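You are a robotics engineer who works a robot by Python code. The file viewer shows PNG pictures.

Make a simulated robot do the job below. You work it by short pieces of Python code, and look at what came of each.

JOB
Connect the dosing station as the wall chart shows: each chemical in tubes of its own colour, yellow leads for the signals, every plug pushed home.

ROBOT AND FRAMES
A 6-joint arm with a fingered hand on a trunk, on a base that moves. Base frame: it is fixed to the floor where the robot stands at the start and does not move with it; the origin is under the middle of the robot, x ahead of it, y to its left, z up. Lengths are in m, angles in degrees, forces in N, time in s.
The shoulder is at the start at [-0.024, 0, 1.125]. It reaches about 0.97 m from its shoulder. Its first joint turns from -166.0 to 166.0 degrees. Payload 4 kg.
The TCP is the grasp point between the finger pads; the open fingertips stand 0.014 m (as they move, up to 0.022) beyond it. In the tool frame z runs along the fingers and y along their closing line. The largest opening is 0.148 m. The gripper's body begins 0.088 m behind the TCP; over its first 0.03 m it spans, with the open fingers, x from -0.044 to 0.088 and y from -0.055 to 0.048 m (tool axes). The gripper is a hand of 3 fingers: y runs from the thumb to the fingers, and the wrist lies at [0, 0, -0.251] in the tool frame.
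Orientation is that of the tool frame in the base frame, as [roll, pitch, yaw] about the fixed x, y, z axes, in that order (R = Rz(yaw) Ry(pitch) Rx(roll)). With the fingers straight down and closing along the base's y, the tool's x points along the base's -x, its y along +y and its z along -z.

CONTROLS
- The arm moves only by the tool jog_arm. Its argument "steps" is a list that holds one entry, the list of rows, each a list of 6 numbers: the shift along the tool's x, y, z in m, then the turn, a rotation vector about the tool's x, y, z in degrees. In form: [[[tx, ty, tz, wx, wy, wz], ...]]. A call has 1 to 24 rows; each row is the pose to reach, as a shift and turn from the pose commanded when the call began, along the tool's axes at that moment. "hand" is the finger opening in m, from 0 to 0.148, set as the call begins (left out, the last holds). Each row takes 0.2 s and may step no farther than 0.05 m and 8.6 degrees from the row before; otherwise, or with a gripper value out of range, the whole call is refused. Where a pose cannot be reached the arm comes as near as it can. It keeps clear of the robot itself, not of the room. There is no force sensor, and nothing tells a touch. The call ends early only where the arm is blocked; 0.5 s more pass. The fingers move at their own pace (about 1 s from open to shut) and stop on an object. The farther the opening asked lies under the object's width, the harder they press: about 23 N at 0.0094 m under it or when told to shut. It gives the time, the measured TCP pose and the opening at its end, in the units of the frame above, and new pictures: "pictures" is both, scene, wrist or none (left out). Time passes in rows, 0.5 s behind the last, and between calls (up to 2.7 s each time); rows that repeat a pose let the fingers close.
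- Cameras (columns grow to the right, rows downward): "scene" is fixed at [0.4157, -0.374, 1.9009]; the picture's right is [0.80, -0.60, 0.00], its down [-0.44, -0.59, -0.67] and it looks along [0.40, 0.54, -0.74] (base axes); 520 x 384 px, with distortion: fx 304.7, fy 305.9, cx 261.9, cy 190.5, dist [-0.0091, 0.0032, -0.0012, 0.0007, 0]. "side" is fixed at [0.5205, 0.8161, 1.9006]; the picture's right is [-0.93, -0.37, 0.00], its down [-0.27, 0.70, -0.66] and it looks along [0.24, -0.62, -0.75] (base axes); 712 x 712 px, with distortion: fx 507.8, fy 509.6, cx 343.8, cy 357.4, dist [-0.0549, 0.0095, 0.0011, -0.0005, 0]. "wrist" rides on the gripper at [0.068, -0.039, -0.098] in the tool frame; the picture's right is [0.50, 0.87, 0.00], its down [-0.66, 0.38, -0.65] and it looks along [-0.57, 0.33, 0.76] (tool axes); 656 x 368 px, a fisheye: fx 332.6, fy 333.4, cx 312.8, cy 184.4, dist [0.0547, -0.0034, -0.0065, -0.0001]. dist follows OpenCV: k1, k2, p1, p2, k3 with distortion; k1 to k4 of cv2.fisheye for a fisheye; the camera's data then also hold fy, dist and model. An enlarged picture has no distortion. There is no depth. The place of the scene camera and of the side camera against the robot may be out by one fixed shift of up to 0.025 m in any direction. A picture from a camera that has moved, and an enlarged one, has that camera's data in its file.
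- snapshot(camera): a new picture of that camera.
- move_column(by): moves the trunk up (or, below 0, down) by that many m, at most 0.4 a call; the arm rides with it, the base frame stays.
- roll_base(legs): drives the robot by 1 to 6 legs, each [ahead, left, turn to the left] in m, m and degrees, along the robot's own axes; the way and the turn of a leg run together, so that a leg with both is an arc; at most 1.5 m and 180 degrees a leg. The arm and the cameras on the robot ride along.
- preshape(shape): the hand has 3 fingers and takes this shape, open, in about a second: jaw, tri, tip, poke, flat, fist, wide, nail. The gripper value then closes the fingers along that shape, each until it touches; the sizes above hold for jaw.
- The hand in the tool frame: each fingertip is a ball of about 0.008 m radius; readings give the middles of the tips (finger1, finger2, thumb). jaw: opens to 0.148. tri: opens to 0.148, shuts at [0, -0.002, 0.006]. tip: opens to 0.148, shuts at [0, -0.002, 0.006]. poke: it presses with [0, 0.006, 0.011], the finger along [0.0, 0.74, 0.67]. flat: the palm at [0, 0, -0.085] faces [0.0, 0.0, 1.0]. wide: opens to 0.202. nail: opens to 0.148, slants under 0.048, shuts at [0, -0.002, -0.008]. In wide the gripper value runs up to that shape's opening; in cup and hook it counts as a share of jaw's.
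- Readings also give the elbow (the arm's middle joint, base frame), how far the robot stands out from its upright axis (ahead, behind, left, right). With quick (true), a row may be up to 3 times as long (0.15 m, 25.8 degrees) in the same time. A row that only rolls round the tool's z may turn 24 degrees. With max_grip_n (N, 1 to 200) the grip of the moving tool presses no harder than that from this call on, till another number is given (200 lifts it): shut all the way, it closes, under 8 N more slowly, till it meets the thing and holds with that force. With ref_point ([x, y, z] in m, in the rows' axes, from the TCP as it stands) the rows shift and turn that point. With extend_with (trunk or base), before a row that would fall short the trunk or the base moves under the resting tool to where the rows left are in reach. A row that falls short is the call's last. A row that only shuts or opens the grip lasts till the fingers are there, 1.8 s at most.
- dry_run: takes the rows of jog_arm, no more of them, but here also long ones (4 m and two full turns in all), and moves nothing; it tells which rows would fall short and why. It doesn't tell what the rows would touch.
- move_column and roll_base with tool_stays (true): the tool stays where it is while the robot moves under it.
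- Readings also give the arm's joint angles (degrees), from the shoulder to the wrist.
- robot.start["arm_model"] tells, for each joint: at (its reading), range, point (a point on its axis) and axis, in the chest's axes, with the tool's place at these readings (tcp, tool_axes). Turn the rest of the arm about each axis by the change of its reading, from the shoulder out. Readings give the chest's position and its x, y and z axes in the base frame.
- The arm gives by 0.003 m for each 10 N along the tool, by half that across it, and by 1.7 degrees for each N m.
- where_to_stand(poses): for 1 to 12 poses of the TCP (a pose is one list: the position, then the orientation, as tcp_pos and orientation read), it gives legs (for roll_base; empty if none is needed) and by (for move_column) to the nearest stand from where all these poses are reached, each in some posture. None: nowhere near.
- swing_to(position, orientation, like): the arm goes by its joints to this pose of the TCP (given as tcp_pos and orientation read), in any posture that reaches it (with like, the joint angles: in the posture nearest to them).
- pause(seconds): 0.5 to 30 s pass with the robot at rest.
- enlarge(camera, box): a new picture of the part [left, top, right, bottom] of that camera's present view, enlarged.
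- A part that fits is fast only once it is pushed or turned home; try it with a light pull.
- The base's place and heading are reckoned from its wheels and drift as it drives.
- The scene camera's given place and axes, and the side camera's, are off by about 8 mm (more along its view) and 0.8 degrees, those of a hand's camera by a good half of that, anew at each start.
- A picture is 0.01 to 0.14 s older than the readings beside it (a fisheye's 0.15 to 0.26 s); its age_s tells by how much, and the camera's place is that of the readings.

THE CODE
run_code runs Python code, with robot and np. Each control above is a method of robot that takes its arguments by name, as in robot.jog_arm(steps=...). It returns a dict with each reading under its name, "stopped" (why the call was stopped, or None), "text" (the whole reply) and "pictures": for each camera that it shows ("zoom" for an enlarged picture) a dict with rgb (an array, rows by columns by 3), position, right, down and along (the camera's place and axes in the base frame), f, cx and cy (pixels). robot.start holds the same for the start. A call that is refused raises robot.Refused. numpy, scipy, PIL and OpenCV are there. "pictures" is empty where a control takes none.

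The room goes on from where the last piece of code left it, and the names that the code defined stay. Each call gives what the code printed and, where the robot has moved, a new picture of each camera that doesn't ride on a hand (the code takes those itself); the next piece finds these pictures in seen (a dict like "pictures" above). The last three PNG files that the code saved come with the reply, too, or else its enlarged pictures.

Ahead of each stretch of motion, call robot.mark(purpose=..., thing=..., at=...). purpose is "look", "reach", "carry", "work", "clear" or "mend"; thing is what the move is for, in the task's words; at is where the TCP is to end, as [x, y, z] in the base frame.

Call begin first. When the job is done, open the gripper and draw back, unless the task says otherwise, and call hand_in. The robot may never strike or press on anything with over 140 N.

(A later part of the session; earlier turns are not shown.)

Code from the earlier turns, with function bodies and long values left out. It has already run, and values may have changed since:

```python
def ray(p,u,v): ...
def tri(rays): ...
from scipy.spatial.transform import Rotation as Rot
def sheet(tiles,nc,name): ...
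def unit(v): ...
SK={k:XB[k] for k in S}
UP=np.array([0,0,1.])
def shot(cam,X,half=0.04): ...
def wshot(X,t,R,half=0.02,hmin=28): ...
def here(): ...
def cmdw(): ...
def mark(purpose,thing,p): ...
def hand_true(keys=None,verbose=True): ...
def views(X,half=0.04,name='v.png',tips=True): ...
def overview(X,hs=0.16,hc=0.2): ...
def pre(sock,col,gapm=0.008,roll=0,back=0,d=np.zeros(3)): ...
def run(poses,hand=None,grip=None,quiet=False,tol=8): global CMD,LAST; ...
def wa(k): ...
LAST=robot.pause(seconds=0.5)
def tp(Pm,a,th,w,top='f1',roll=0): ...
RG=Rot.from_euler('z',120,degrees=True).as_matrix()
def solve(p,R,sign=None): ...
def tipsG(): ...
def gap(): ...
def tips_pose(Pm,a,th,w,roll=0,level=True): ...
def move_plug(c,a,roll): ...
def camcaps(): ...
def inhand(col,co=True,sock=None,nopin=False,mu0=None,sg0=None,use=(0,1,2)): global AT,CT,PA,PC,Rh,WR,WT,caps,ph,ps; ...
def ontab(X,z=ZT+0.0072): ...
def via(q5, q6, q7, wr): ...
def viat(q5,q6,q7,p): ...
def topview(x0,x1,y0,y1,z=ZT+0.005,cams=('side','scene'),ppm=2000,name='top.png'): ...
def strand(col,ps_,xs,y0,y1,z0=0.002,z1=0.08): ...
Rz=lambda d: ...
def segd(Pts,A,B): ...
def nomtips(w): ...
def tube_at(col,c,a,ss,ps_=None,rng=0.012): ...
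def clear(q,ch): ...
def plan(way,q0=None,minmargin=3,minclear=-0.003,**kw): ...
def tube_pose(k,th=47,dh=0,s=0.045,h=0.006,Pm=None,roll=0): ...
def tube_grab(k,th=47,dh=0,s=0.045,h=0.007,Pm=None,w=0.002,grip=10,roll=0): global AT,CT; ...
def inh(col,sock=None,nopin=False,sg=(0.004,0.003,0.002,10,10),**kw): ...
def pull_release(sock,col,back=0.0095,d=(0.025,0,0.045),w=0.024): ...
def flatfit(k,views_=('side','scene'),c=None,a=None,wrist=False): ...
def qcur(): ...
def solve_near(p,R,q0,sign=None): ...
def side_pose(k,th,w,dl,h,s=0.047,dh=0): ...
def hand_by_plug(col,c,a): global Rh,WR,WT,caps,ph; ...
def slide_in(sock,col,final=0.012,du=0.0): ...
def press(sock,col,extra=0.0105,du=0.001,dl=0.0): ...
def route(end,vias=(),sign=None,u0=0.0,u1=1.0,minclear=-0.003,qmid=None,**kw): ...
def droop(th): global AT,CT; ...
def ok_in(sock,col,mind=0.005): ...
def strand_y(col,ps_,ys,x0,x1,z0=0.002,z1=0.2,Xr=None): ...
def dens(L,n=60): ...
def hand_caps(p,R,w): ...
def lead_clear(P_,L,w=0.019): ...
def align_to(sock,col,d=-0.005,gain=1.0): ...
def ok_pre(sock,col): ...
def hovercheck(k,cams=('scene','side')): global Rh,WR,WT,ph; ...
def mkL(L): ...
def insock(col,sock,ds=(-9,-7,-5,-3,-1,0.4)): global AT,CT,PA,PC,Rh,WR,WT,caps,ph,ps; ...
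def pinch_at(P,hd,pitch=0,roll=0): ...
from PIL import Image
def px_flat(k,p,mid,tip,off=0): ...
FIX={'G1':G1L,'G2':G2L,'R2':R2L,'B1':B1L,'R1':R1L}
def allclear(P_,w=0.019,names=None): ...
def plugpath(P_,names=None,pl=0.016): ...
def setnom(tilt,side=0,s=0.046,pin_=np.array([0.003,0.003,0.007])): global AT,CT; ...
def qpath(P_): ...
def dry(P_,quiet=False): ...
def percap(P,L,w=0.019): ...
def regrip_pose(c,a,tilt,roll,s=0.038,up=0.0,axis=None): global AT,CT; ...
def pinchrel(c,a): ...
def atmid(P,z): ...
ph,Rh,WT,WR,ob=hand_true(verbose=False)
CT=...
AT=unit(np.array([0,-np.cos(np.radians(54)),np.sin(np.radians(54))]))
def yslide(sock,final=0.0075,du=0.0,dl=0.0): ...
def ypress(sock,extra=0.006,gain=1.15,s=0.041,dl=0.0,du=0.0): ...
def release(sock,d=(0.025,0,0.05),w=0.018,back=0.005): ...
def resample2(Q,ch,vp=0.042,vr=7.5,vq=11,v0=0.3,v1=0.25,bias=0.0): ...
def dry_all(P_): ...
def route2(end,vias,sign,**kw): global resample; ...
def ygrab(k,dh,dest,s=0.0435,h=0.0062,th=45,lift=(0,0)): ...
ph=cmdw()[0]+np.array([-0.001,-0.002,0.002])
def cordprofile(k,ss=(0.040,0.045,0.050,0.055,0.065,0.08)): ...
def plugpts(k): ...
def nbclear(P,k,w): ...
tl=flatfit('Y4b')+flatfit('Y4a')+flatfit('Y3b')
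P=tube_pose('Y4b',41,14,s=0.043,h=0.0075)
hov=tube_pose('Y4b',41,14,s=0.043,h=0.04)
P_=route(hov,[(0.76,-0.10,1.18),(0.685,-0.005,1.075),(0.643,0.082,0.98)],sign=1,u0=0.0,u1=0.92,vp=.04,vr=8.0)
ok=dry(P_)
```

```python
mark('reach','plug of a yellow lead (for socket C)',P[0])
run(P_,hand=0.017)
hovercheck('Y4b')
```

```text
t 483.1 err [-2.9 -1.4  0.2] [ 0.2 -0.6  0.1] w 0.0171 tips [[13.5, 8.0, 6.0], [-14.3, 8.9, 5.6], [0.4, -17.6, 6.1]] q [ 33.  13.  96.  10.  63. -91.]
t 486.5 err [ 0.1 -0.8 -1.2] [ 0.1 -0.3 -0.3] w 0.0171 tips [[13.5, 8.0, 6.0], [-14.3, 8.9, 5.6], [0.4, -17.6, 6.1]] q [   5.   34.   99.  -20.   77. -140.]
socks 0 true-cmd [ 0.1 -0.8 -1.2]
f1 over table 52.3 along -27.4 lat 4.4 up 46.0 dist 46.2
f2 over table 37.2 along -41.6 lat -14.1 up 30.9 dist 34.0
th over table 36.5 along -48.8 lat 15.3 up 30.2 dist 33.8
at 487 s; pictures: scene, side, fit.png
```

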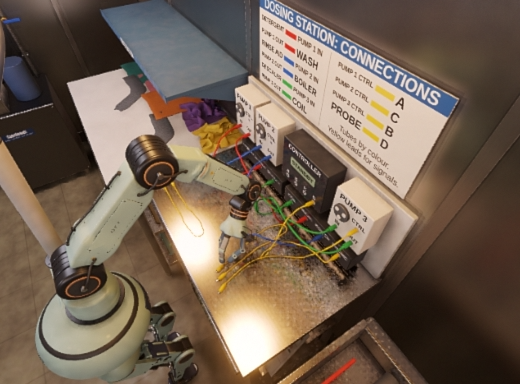

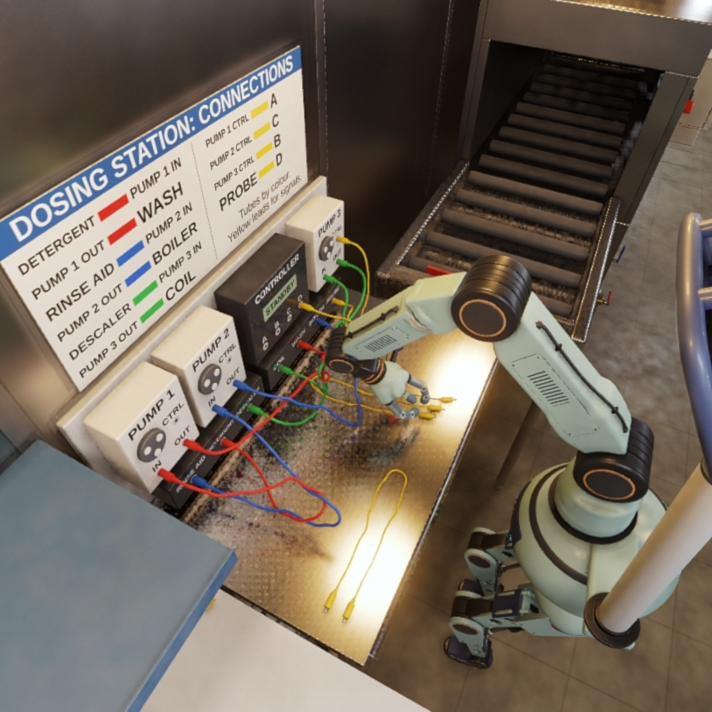

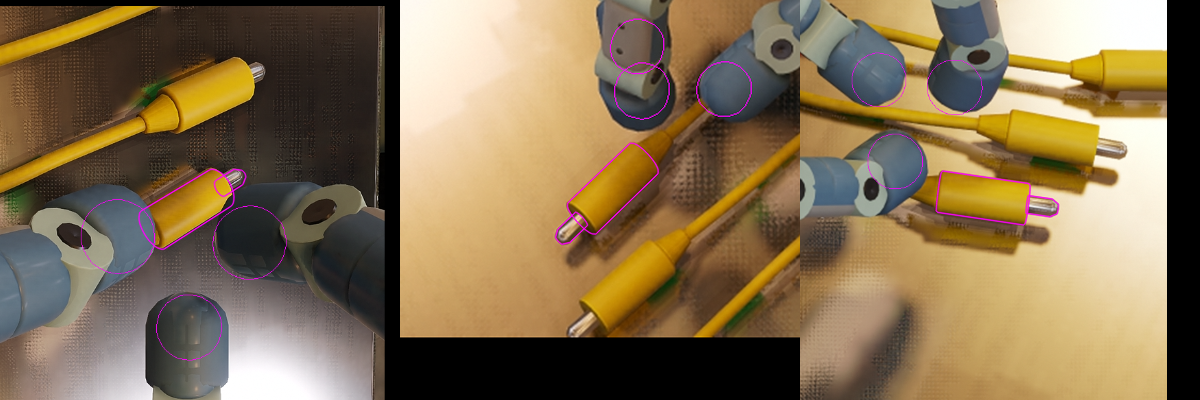

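```python
ygrab('Y4b',14,'C',s=0.0435,h=0.006,th=41,lift=(0.1,0.1))
inh('yellow',use=(1,2))
```

```text
t 487.8 err [ 1.5 -0.4  2.4] [-0.  -0.3 -0.5] w 0.0171 tips [[13.5, 8.0, 6.0], [-14.3, 8.9, 5.6], [0.4, -15.0, 5.2]] q [   5.   38.   98.  -20.   74. -139.]
t 488.9 err [3.1 0.3 3.1] [-0.  -0.2 -0.4] w 0.0 tips [[7.1, 5.2, 9.2], [-7.3, 4.9, 8.7], [-0.1, -6.2, 8.3]] q [   5.   38.   98.  -20.   74. -139.]
gap 13.2
t 490.1 err [ 0.1 -0.3  1.2] [ 0.2 -0.5 -0.4] w 0.0 tips [[6.0, 5.0, 8.2], [-6.4, 4.2, 7.5], [-0.6, -4.9, 7.5]] q [   5.   35.   98.  -19.   76. -140.]
gap 10.8
t 490.1 w 0.0 gap 10.8 tilt 48.7 side -1.6 | (along,left,up) R,L,top [[-47.5, -8.5, 2.9], [-46.9, 2.3, 3.2], [-39.5, -3.2, 10.8]] [(135, 0.84), (125, 0.9)] socks 0 [0.5905 0.0835 0.9133] heading -152.9 pitch -8.2
at 490 s; pictures: scene, side, fit.png
```

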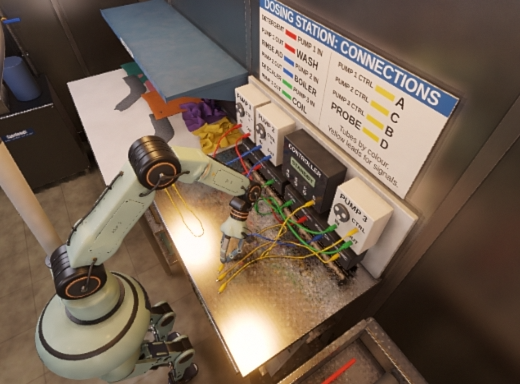

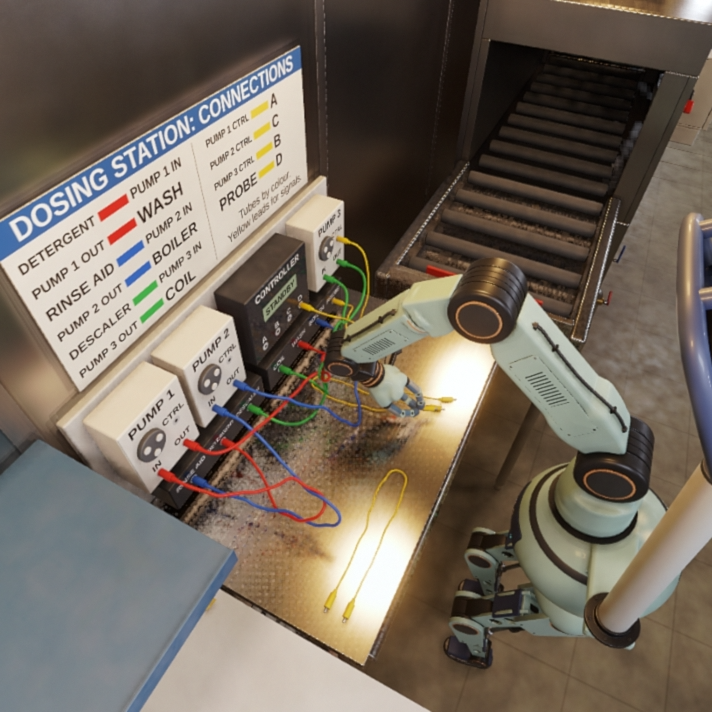

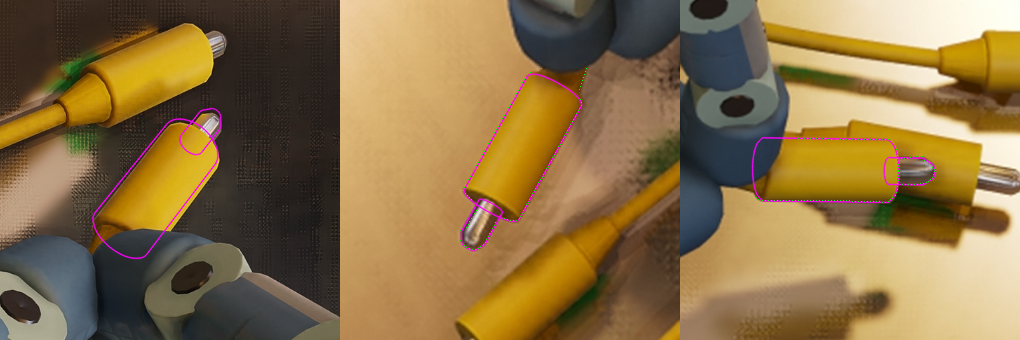

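```python
print(LAST['time'] if 'time' in LAST else '', cmdw()[0], gap())
TG=tipsG(); print((np.array(TG)*1000).round(1), CT*1000, AT)
Xc=ph+Rh@np.array([0,0,0.008])
tl=[Image.fromarray(shot(v,Xc,0.045)['rgb']).resize((500,500),Image.BICUBIC) for v in ('scene','side')]
pw=wshot(Xc,WT,WR,half=0.045); tl.append(Image.fromarray(pw['rgb']).resize((500,500),Image.BICUBIC))
sheet(tl,3,'fit.png')
```

```text
490.1 [0.633  0.1073 0.9297] 10.791200118615167
[[ 6.8  3.4  7.5]
 [-3.9  3.   7.5]
 [ 1.3 -7.7  8.2]] [ -2.9863 -25.5828  44.9302] [-0.0288 -0.6593  0.7513]
at 490 s; pictures: fit.png
```

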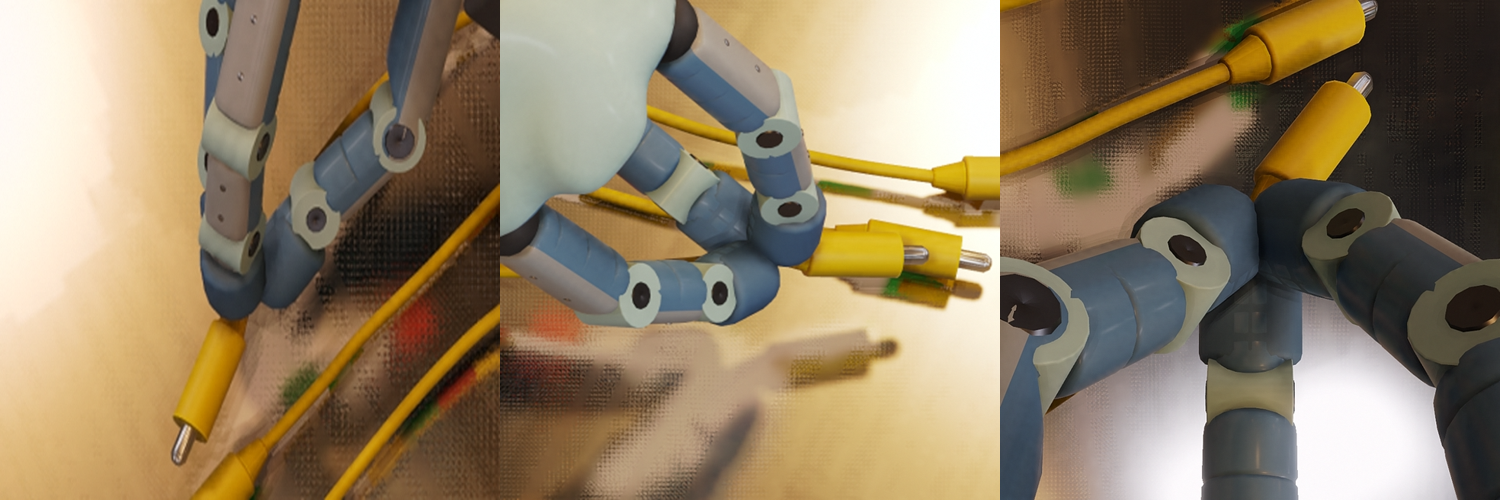

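```python
r=robot.pause(seconds=2.0); LAST=r; print(gap(), (tipsG()*1000).round(1))
inh('yellow',use=(1,2))
```

```text
10.791200118615167 [[ 6.8  3.4  7.5]
 [-3.9  3.   7.5]
 [ 1.3 -7.7  8.2]]
t 492.1 w 0.0 gap 10.8 tilt 48.5 side -1.8 | (along,left,up) R,L,top [[-47.5, -8.5, 3.3], [-46.8, 2.2, 3.7], [-39.4, -3.3, 11.2]] [(135, 0.8), (126, 0.9)] socks 0 [0.5905 0.0834 0.9134] heading -152.8 pitch -7.9
at 492 s; pictures: scene, side, fit.png
```

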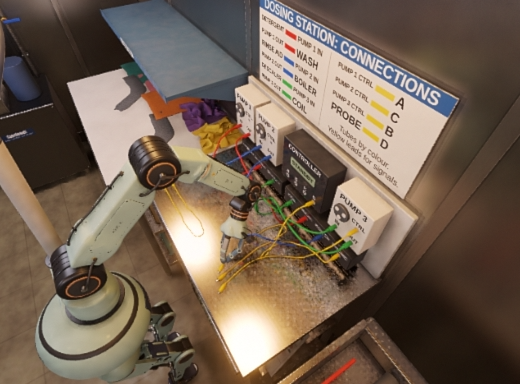

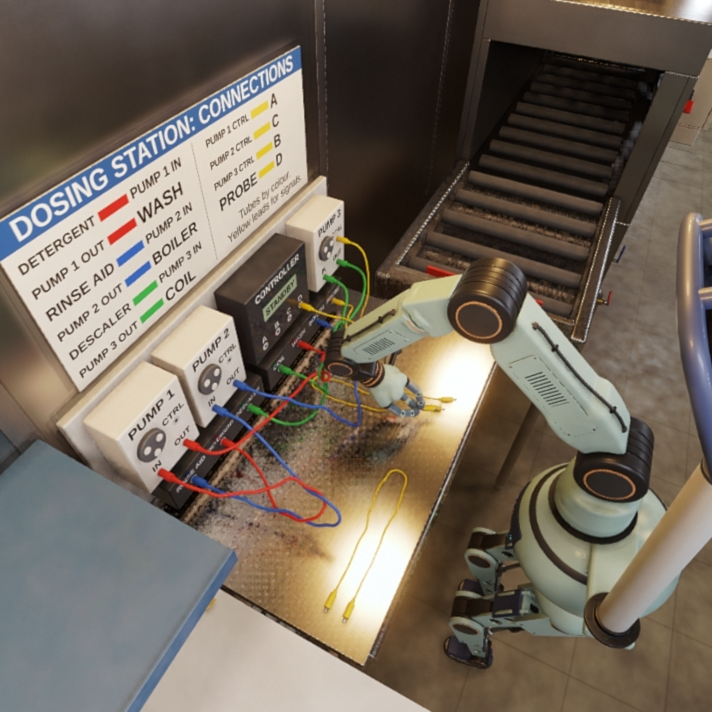

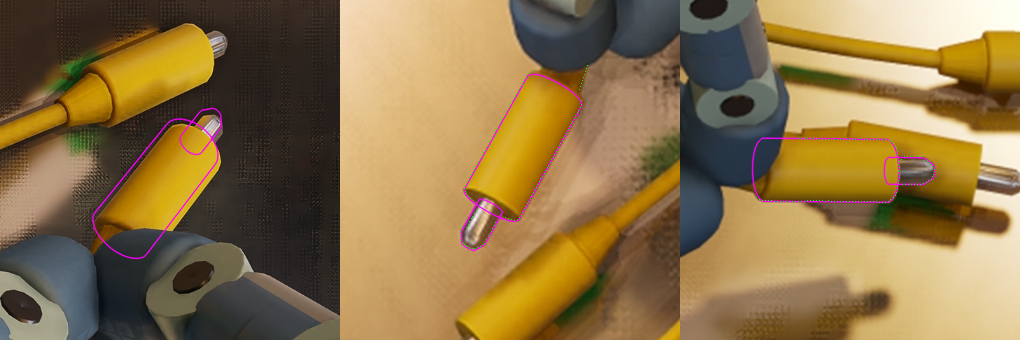

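```python
CT0,AT0=CT.copy(),AT.copy()
droop(51); print(CT,AT)
for roll in (10,15,20):
    end=pre('C','yellow',gapm=0.011,roll=roll,d=UP*0.002); print(roll,end[0].round(4),np.degrees(solve_near(*end,qcur(),1)).round())
end=pre('C','yellow',gapm=0.011,roll=13,d=UP*0.002)
P_=route(end,[(0.645,0.11,0.985),(0.675,0.105,1.06),(0.74,0.095,1.135),(0.82,0.088,1.148),(0.872,0.087,1.118)],sign=1,u0=0.03,u1=0.72,vp=.03,vr=7.5)
allclear(P_,0.002,('G1','G2','R2','B2','Y2D')); plugpath(P_,pl=0.009); print(dry(P_))
```

```text
[-0.0032 -0.0237  0.0462] [-0.031  -0.629   0.7768]
10 [0.8837 0.0825 1.0835] [ 19.  15. 111. 100.  17. -39.]
15 [0.8836 0.0817 1.0832] [ 21.  16. 110.  98.  22. -33.]
20 [0.8835 0.0808 1.0827] [ 22.  17. 109.  97.  26. -29.]
rows 38 min clear 0.058 table0 at 0 margin 18 min|q6| 20 end q [ 20.  16. 110.  99.  20. -35.]
(0.636 0.109 0.945 h-154 p-12 r1) (0.650 0.110 1.003 h168 p-34 r1) (0.667 0.107 1.045 h117 p-41 r-12) (0.689 0.103 1.083 h68 p-30 r-23) (0.721 0.098 1.123 h32 p-10 r-19) (0.779 0.091 1.144 h-1 p2 r6) (0.882 0.083 1.090 h-5 p1 r13) (0.884 0.082 1.083 h-5 p-0 r13)
G1: 19/10 37/10 52/10 65/9 74/9 83/9 91/9 99/9 105/5 101/5 98/5 97/5 97/5 99/5 102/5 105/5 108/4 108/4 108/4 108/3 105/3 103/3 99/0 95/0 92/0 89/0 86/0 83/0 77/6 70/6 63/6 57/6 52/3 40/4 26/4 12/4 3/4 -3/4
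G2: 31/10 37/10 43/10 51/10 61/10 70/10 78/9 86/9 93/9 98/9 104/9 101/5 98/5 95/5 94/5 93/5 94/5 96/5 99/5 99/4 97/4 95/4 91/3 85/0 78/0 71/0 64/0 57/0 49/0 41/0 32/0 18/6 8/3 3/4 -6/4 -13/5 -16/5 -13/5
R2: 30/10 50/10 67/10 81/9 93/9 103/9 112/9 115/5 114/5 113/5 115/5 118/5 121/5 126/5 132/4 134/4 134/4 136/3 133/0 129/0 126/0 124/0 122/0 121/0 120/0 119/0 117/0 114/6 108/6 103/6 97/6 92/6 86/6 75/7 60/7 47/8 39/8 34/8
B2: 71/9 84/8 88/5 92/5 97/4 101/4 105/4 108/4 112/4 116/4 120/4 124/3 127/3 130/3 134/3 137/3 140/3 144/3 148/3 153/3 157/3 161/6 164/6 167/6 171/6 173/6 176/6 177/6 178/6 178/7 177/7 175/8 170/8 161/8 151/8 135/5 126/5 119/5
Y2D: 71/12 74/9 75/9 77/9 80/9 83/9 88/9 92/9 98/9 102/5 98/5 95/5 93/5 91/5 90/5 91/5 92/5 93/4 93/4 93/4 92/4 92/4 92/4 90/3 88/3 84/3 80/3 75/3 69/3 63/3 56/3 49/3 39/4 26/4 9/5 -5/5 -10/5 -9/5
plug-to-tubes 128B2 127B2 127B2 127B2 128B2 129B2 131B2 133B2 135B2 136B2 134B2 130B2 127B2 125B2 123B2 123B2 123Y2D 121Y2D 117G1 105G1 93G1 82G1 73G1 64G1 56G2 46G2 35G2 25G2 16G2 15G2 19G2 22G2 24G2 38G2 56G2 52Y2D 49Y2D 49Y2D
every row is in reach
(True, 'every row is in reach')
at 492 s; pictures: scene, side
```

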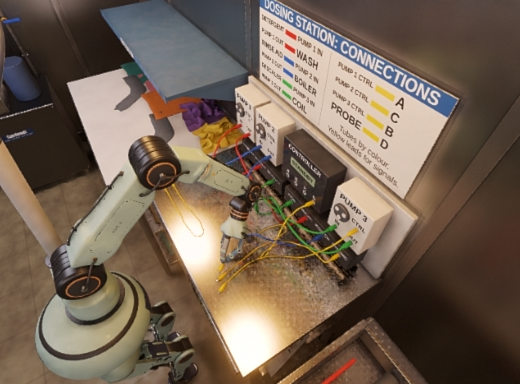

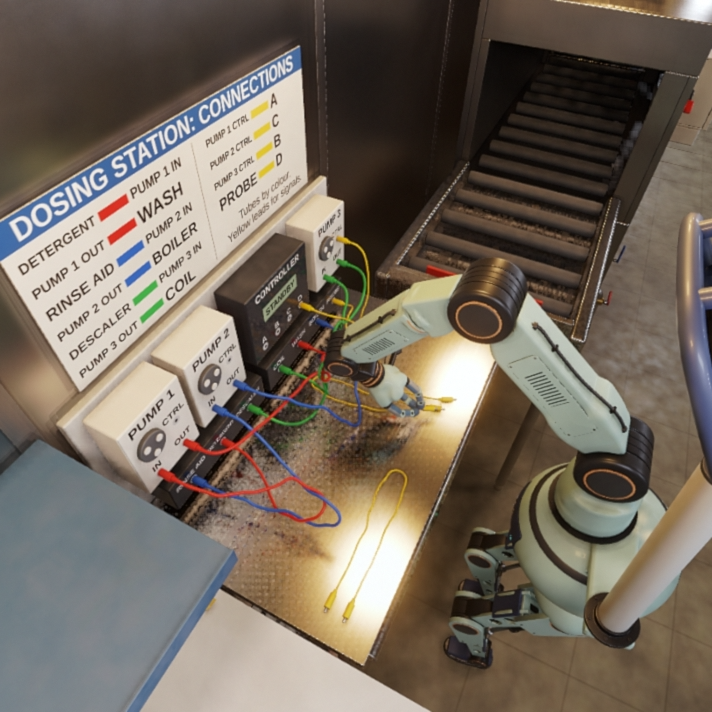

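```python
P_=route(end,[(0.645,0.11,0.985),(0.675,0.105,1.06),(0.74,0.095,1.142),(0.82,0.088,1.156),(0.873,0.087,1.121)],sign=1,u0=0.03,u1=0.72,vp=.03,vr=7.5)
plugpath(P_,pl=0.009); ok=dry(P_); print(ok,len(P_))
assert ok[0]
mark('carry','yellow lead plug to C',end[0])
n1=min(24,len(P_)-12); run(P_[:n1]); print(gap())
Xc=cmdw()[0]; overview(np.array([0.75,0.1,1.03]),0.2,0.22)
```

```text
rows 38 min clear 0.058 table0 at 0 margin 19 min|q6| 20 end q [ 20.  16. 110.  99.  20. -35.]
(0.636 0.109 0.946 h-154 p-12 r1) (0.651 0.110 1.005 h168 p-34 r1) (0.669 0.106 1.048 h116 p-42 r-12) (0.691 0.103 1.089 h68 p-30 r-24) (0.723 0.097 1.131 h31 p-10 r-19) (0.783 0.090 1.153 h-2 p3 r6) (0.883 0.083 1.091 h-5 p1 r13) (0.884 0.082 1.083 h-5 p-0 r13)
plug-to-tubes 128B2 127B2 127B2 127B2 128B2 130B2 131B2 133B2 135B2 137B2 134B2 130B2 127B2 125B2 124B2 124Y2D 122Y2D 120Y2D 113G1 101G1 90G1 80G1 71G1 65G2 54G2 44G2 35G2 27G2 22G2 24G2 28G2 30G2 32G2 43G2 58Y2D 52Y2D 49Y2D 49Y2D
every row is in reach
(True, 'every row is in reach') 38
t 497.2 err [-1.8 -1.   0.3] [-0.1 -0.5 -0.3] w 0.0 tips [[6.0, 5.0, 8.2], [-5.0, 4.6, 8.1], [-0.6, -4.9, 7.5]] q [ 32.  -6. 128.  65.  37. -68.]
10.486658190291127
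at 497 s; pictures: scene, side, v.png
```

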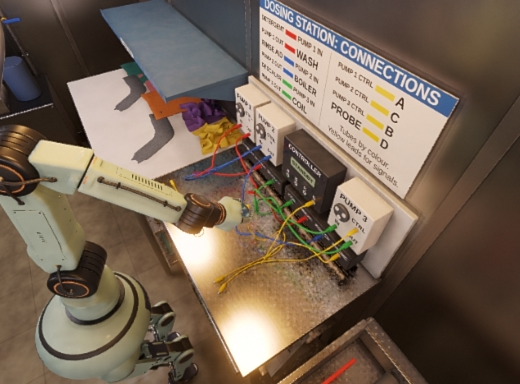

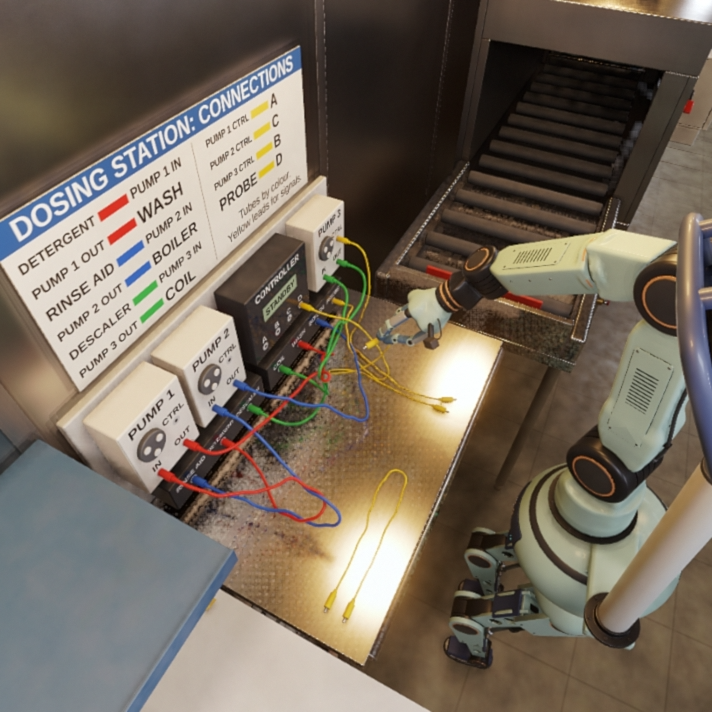

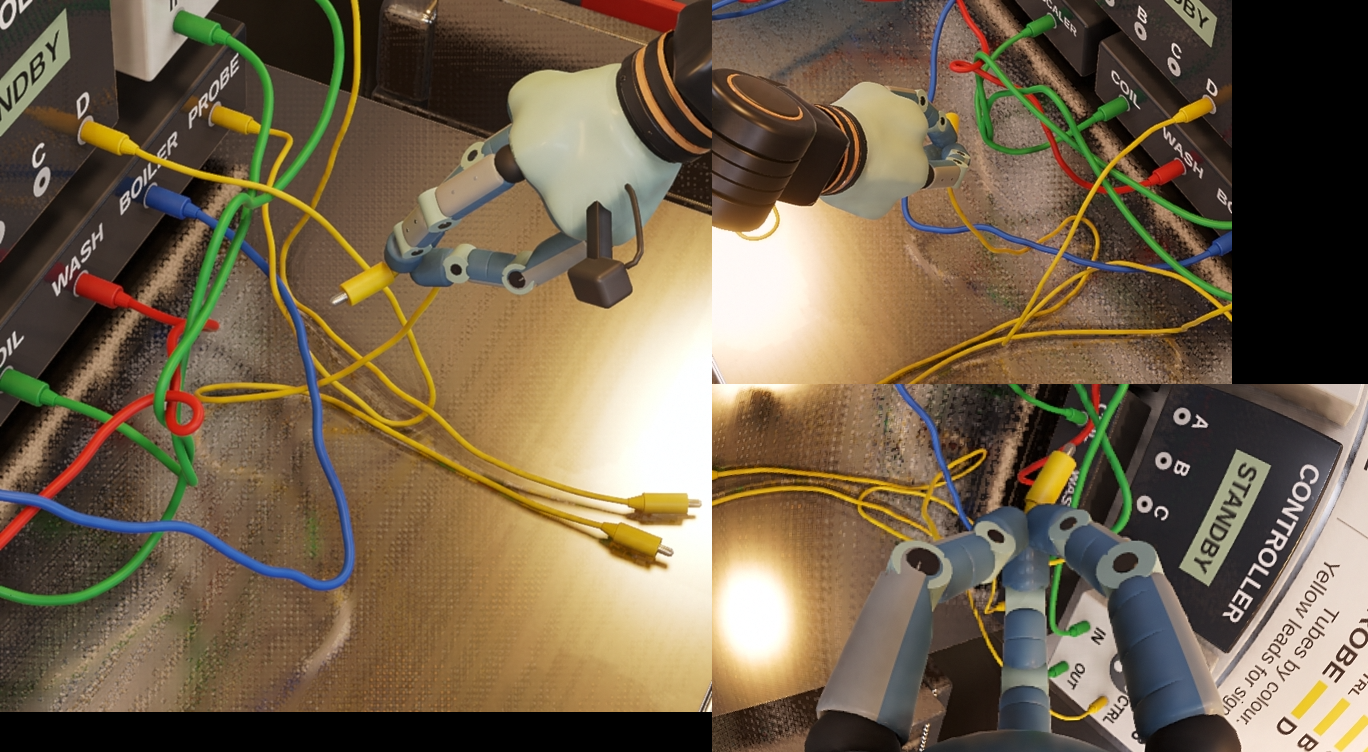

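```python
inh('yellow',use=(0,1,2)); print(CT,AT)
inh('yellow',use=(0,2)); print(CT,AT)
end=pre('C','yellow',gapm=0.011,roll=13,d=UP*0.002); print(end[0],cmdw()[0])
P_=route(end,[(0.78,0.091,1.153),(0.83,0.088,1.155),(0.873,0.087,1.121)],sign=1,u0=0.0,u1=0.45,vp=.025,vr=7.5)
plugpath(P_,pl=0.009); allclear(P_,0.002,('G1','G2','Y2D')); ok=dry(P_); print(ok,len(P_))
```

```text
t 497.2 w 0.0 gap 10.5 tilt 61.2 side -8.8 | (along,left,up) R,L,top [[-43.0, -1.7, 2.4], [-42.4, 8.7, 1.9], [-37.5, 2.6, 10.9]] [(34, 0.68), (10, 0.9), (132, 0.89)] socks 3 [0.7511 0.1189 1.0981] heading 39.5 pitch -25.0
[-0.0018 -0.0163  0.0463] [-0.1528 -0.4764  0.8658]
t 497.2 w 0.0 gap 10.5 tilt 45.5 side -13.4 | (along,left,up) R,L,top [[-43.2, 0.3, 10.4], [-41.9, 10.7, 10.2], [-35.4, 3.7, 17.3]] [(55, 0.89), (116, 0.94)] socks 3 [0.7514 0.1224 1.1002] heading 49.7 pitch -12.2
[-0.0032 -0.02    0.0455] [-0.232  -0.6812  0.6943]
[0.8915 0.0881 1.0947] [0.7164 0.0983 1.1246]
rows 16 min clear 0.052 panel2 at 15 margin 22 min|q6| 13 end q [ 15.  15. 104.  37.  13.  36.]
(0.725 0.097 1.130 h46 p-11 r-20) (0.742 0.095 1.141 h35 p-8 r-14) (0.757 0.093 1.148 h22 p-5 r-7) (0.772 0.092 1.152 h10 p-2 r0) (0.791 0.090 1.154 h-2 p1 r9) (0.832 0.088 1.155 h-7 p3 r13) (0.869 0.087 1.125 h-6 p2 r13) (0.888 0.088 1.101 h-5 p0 r13) (0.892 0.088 1.095 h-5 p0 r13)
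plug-to-tubes 57G2 45G2 34G2 24G2 17G2 13G2 17G2 20G2 21G2 22G2 24G2 32G2 47G2 47Y2D 47Y2D 48Y2D
G1: 92/0 88/0 85/0 83/0 80/6 76/6 73/6 69/6 65/6 62/6 59/3 49/4 34/4 25/4 18/4 14/4
G2: 75/0 66/0 59/0 54/0 48/0 44/0 40/0 35/6 27/6 19/6 16/3 8/4 -1/4 -9/5 -11/5 -11/5
Y2D: 87/3 82/3 78/3 75/3 72/3 69/3 66/3 63/3 59/3 54/3 49/4 39/4 26/4 15/5 9/5 7/5
every row is in reach
(True, 'every row is in reach') 16
at 497 s; pictures: scene, side, fit.png
```

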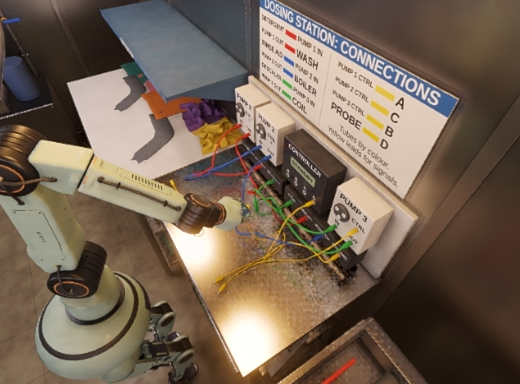

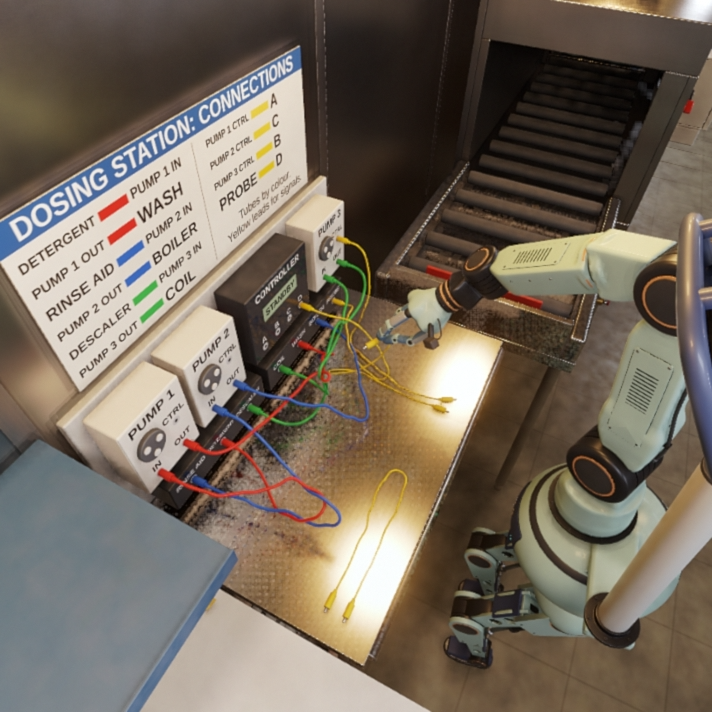

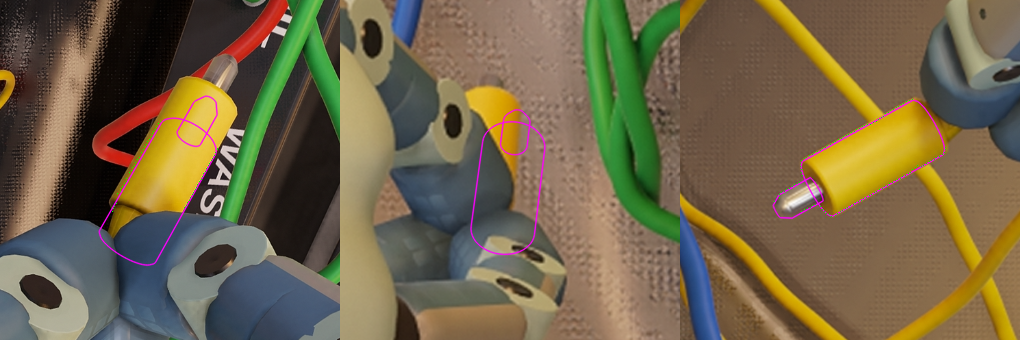

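```python
Xc=PC-0.01*PA
pw=wshot(Xc,WT,WR,half=0.045); pS=shot('scene',Xc,0.045); pD=shot('side',Xc,0.045)
print(pw['rgb'].shape,pS['rgb'].shape,pD['rgb'].shape)
W_=sum(p['rgb'].shape[1] for p in (pw,pS,pD)); im=Image.new('RGB',(W_,max(p['rgb'].shape[0] for p in (pw,pS,pD)))); x=0
for p in (pw,pS,pD): im.paste(Image.fromarray(p['rgb']),(x,0)); x+=p['rgb'].shape[1]
im.save('fit.png')
```

```text
(656, 656, 3) (385, 520, 3) (712, 712, 3)
at 497 s; pictures: fit.png
```

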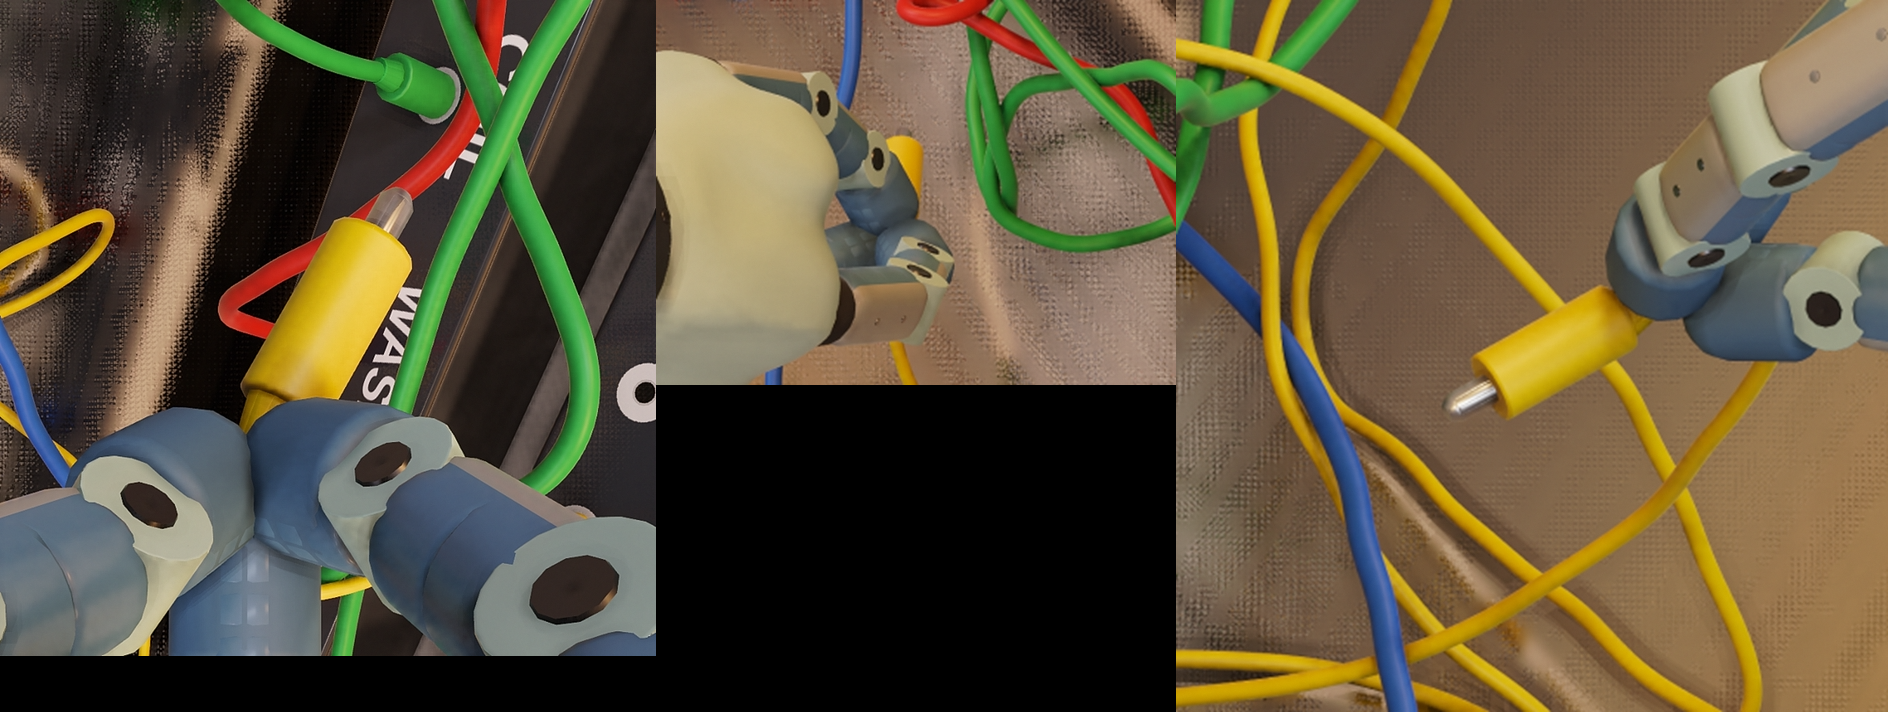

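```python
F1=tri([ray(pw,372,240),ray(pD,318,384)]); F2=tri([ray(pS,249,142),ray(pD,318,384)]); B1_=tri([ray(pw,288,385),ray(pD,444,316)])
print(F1,F2,B1_, np.linalg.norm(F1[0]-B1_[0]), 'hand-cmd',(ph-cmdw()[0])*1000)
Rg=Rh@RG; CT=Rg.T@(F2[0]-ph); AT=Rg.T@unit(F1[0]-B1_[0]); print(CT,AT)
inhand('yellow',co=False,use=(0,1,2))
```

```text
(array([0.7472, 0.1308, 1.1073]), [np.float64(0.002965622768888537), np.float64(0.002965622768888476)]) (array([0.7498, 0.1284, 1.1094]), [np.float64(0.0015129411413969272), np.float64(0.0015129411413965415)]) (array([0.7308, 0.1126, 1.113 ]), [np.float64(0.003204002482202777), np.float64(0.003204002482202964)]) 0.025142061471722453 hand-cmd [-2.3093  0.5448 -1.2   ]
[-0.005  -0.0286  0.0386] [-0.2099 -0.6667  0.7151]
t 497.2 w 0.0 gap 10.5 tilt 40.8 side -14.6 | (along,left,up) R,L,top [[-44.6, -1.2, 5.5], [-43.1, 9.2, 5.3], [-36.2, 2.0, 11.8]] [(34, 0.59), (62, 0.73), (110, 0.88)] socks 3 [0.7495 0.1281 1.1069] heading 52.5 pitch -8.3
at 497 s; pictures: fit.png
```

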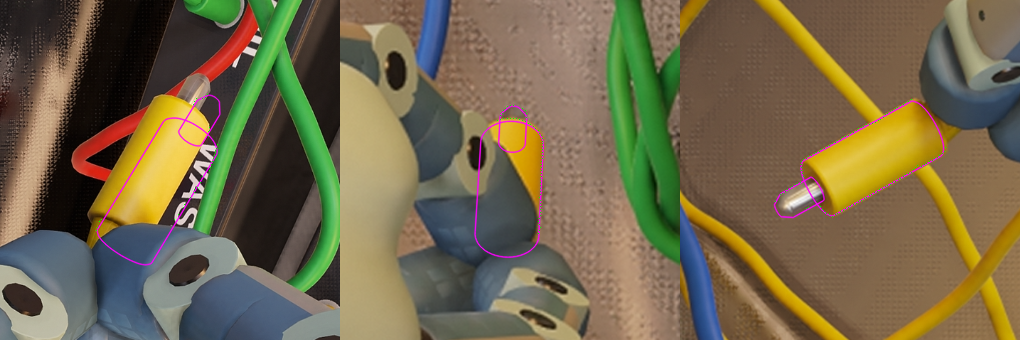

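```python
ph,Rh,WT,WR,ob=hand_true(verbose=True)
print(ph,cmdw()[0],here()[0]); print(np.degrees(Rot.from_matrix(Rh@cmdw()[1].T).as_rotvec()))
ps_=views(ph+Rh@np.array([0,0,0.02]),half=0.05)
```

```text
pnp ['A', 'B', 'C'] dt [-0.7056  1.5579 -1.6606] dr [-0.4706  0.1763  0.381 ] res [0.09 0.02 0.1 ]
[0.7141 0.0989 1.1234] [0.7164 0.0983 1.1246] [0.7146 0.0973 1.1248]
[-0.5839 -0.3658  0.0962]
at 497 s; pictures: v.png
```

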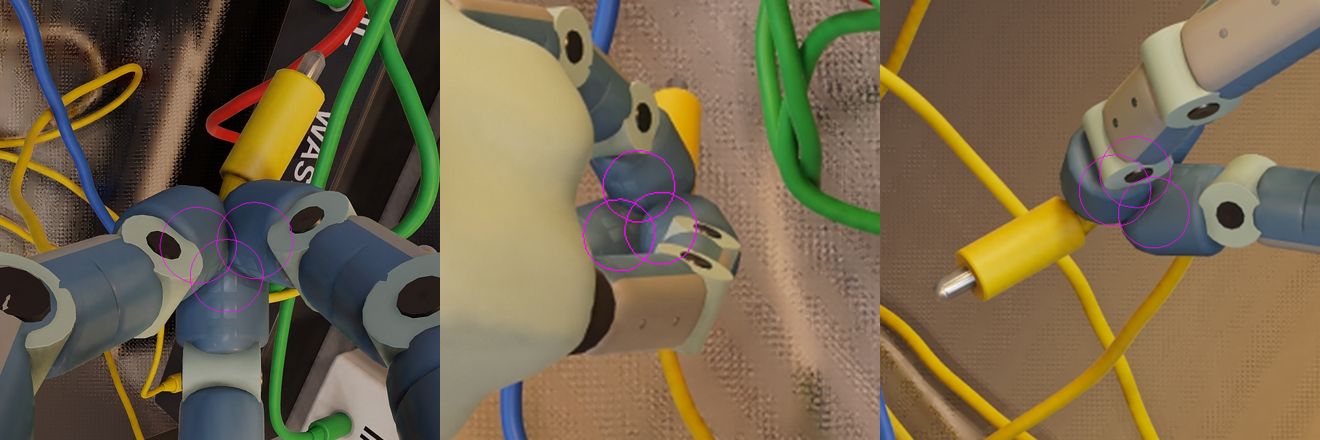

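```python
setnom(45,side=-7,s=0.046,pin_=np.array([0.0025,0.0055,0.0095])); print(CT,AT)
for roll in (13,18,22):
    end=pre('C','yellow',gapm=0.013,roll=roll,d=UP*0.003); print(roll,end[0].round(4),np.degrees(solve_near(*end,qcur(),1)).round())
end=pre('C','yellow',gapm=0.013,roll=17,d=UP*0.003)
P_=route(end,[(0.775,0.091,1.158),(0.83,0.088,1.16),(0.872,0.087,1.125)],sign=1,u0=0.0,u1=0.45,vp=.025,vr=7.5)
plugpath(P_,pl=0.009); allclear(P_,0.002,('G1','G2','Y2D')); ok=dry(P_); print(ok,len(P_))
assert ok[0]
mark('carry','yellow lead plug to C',end[0]); run(P_); print(gap())
inh('yellow',sock='C',use=(1,2),sg=(0.004,0.004,0.003,12,12))
```

```text
[-0.0031 -0.0268  0.0418] [-0.1219 -0.7018  0.7018]
13 [0.8868 0.0854 1.0878] [ 18.  16. 105.  60.  17.   8.]
18 [0.8867 0.0845 1.0878] [ 20.  16. 104.  66.  21.   4.]
22 [0.8866 0.0837 1.0878] [ 21.  17. 104.  70.  25.   2.]
rows 16 min clear 0.056 panel2 at 15 margin 21 min|q6| 21 end q [ 19.  16. 104.  65.  21.   5.]
(0.725 0.097 1.133 h40 p-7 r-20) (0.743 0.094 1.146 h29 p-3 r-13) (0.759 0.092 1.154 h18 p1 r-5) (0.775 0.091 1.158 h6 p3 r4) (0.798 0.089 1.159 h-5 p4 r14) (0.843 0.088 1.156 h-6 p4 r16) (0.874 0.087 1.121 h-5 p2 r17) (0.885 0.085 1.094 h-5 p0 r17) (0.887 0.085 1.088 h-5 p-0 r17)
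plug-to-tubes 56G2 45G2 36G2 31G2 30G2 31G2 33G2 34G2 34G2 33G2 38G2 44G2 55G2 50Y2D 48Y2D 48Y2D
G1: 93/0 91/0 89/0 87/6 84/6 80/6 77/6 73/6 69/3 64/3 60/3 45/4 31/4 18/4 9/4 4/4
G2: 75/0 67/0 61/0 56/0 52/0 48/0 43/6 36/6 28/3 20/3 17/4 8/4 -2/4 -10/5 -13/5 -15/5
Y2D: 87/3 83/3 80/3 77/3 74/3 71/3 68/3 64/3 60/3 53/4 47/4 33/4 16/5 3/5 -4/5 -5/5
every row is in reach
(True, 'every row is in reach') 16
t 500.9 err [-1.1 -0.3  1.5] [-0.2 -0.4 -0.4] w 0.0 tips [[7.3, 5.5, 8.4], [-6.2, 3.2, 7.2], [0.3, -6.2, 7.3]] q [ 19.  16. 105.  66.  20.   4.]
11.428910709249593
t 500.9 w 0.0 gap 11.4 tilt -4.0 side -10.1 | (along,left,up) R,L,top [[-55.0, -5.6, -6.0], [-52.1, 5.4, -6.1], [-41.6, -3.2, -8.1]] [(22, 0.64)] socks 1 [0.919  0.0745 1.1267] heading -16.3 pitch 48.0
  tip (depth,left,up) [-29.15  -9.03  60.75] face [-35.11  -7.87  54.  ] yaw -7.3 pitch 48.0 hand-cmd [-0.3 -1.5  2.3]
at 504 s; pictures: scene, side, fit.png
```

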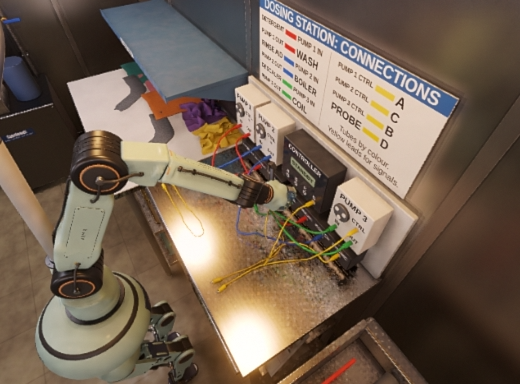

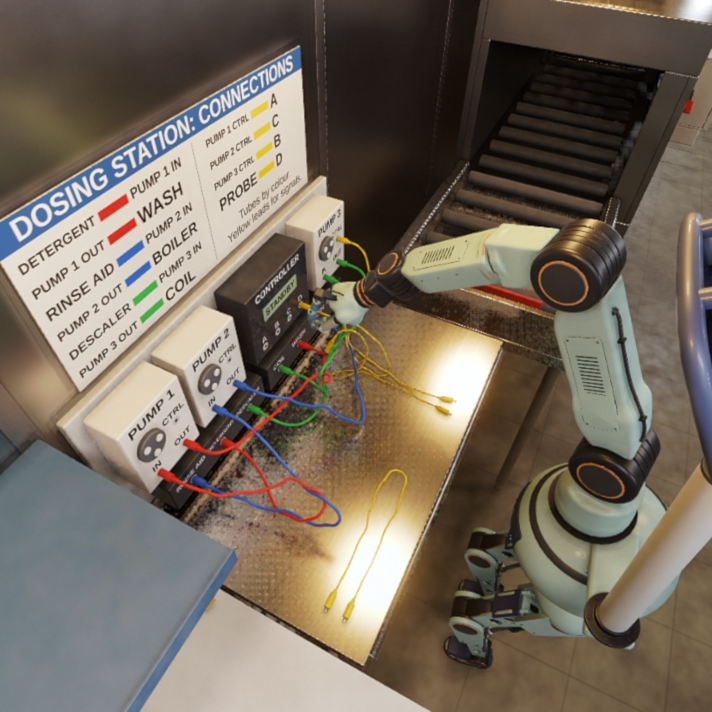

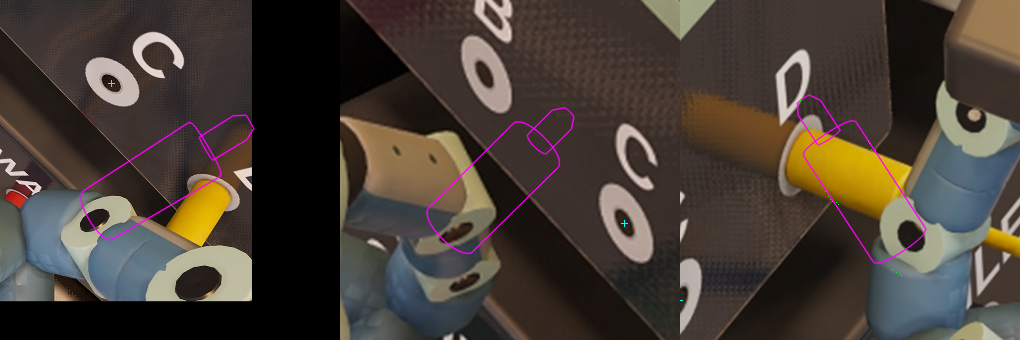

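```python
overview(np.array([0.80,0.09,1.0]),0.17,0.19)
```

```text
at 507 s; pictures: v.png
```

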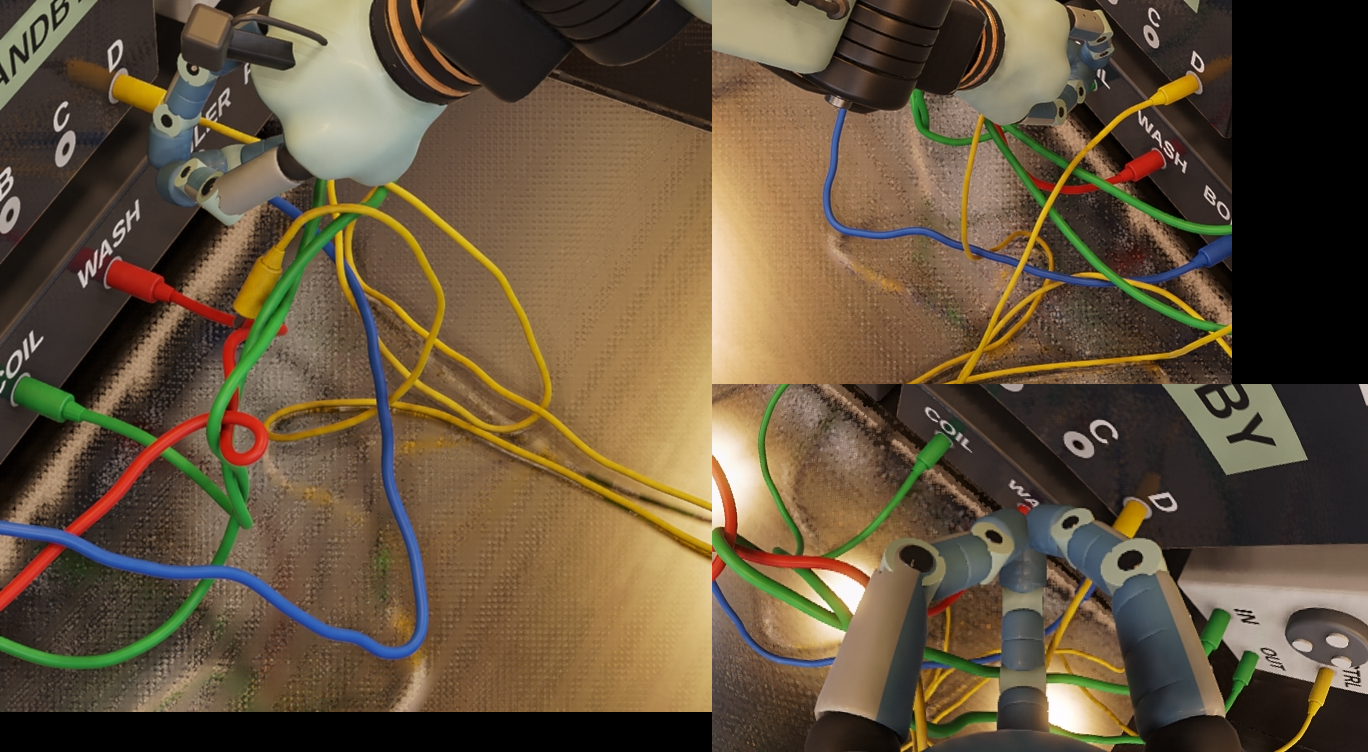

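```python
Xc=np.array([0.835,0.10,1.05])
ph,Rh,WT,WR,ob=hand_true(verbose=False)
pD=shot('side',Xc,0.08); pS=shot('scene',Xc,0.09); pw=wshot(Xc,WT,WR,half=0.08)
def side_by_side(pl,name='fit.png'):
    pl=[p for p in pl if p is not None]; W_=sum(p['rgb'].shape[1] for p in pl); im=Image.new('RGB',(W_,max(p['rgb'].shape[0] for p in pl))); x=0
    for p in pl: im.paste(Image.fromarray(p['rgb']),(x,0)); print(x,p['rgb'].shape); x+=p['rgb'].shape[1]
    im.save(name)
side_by_side([pD,pS,pw])
```

```text
0 (712, 712, 3)
712 (385, 520, 3)
1232 (656, 656, 3)
at 512 s; pictures: fit.png
```

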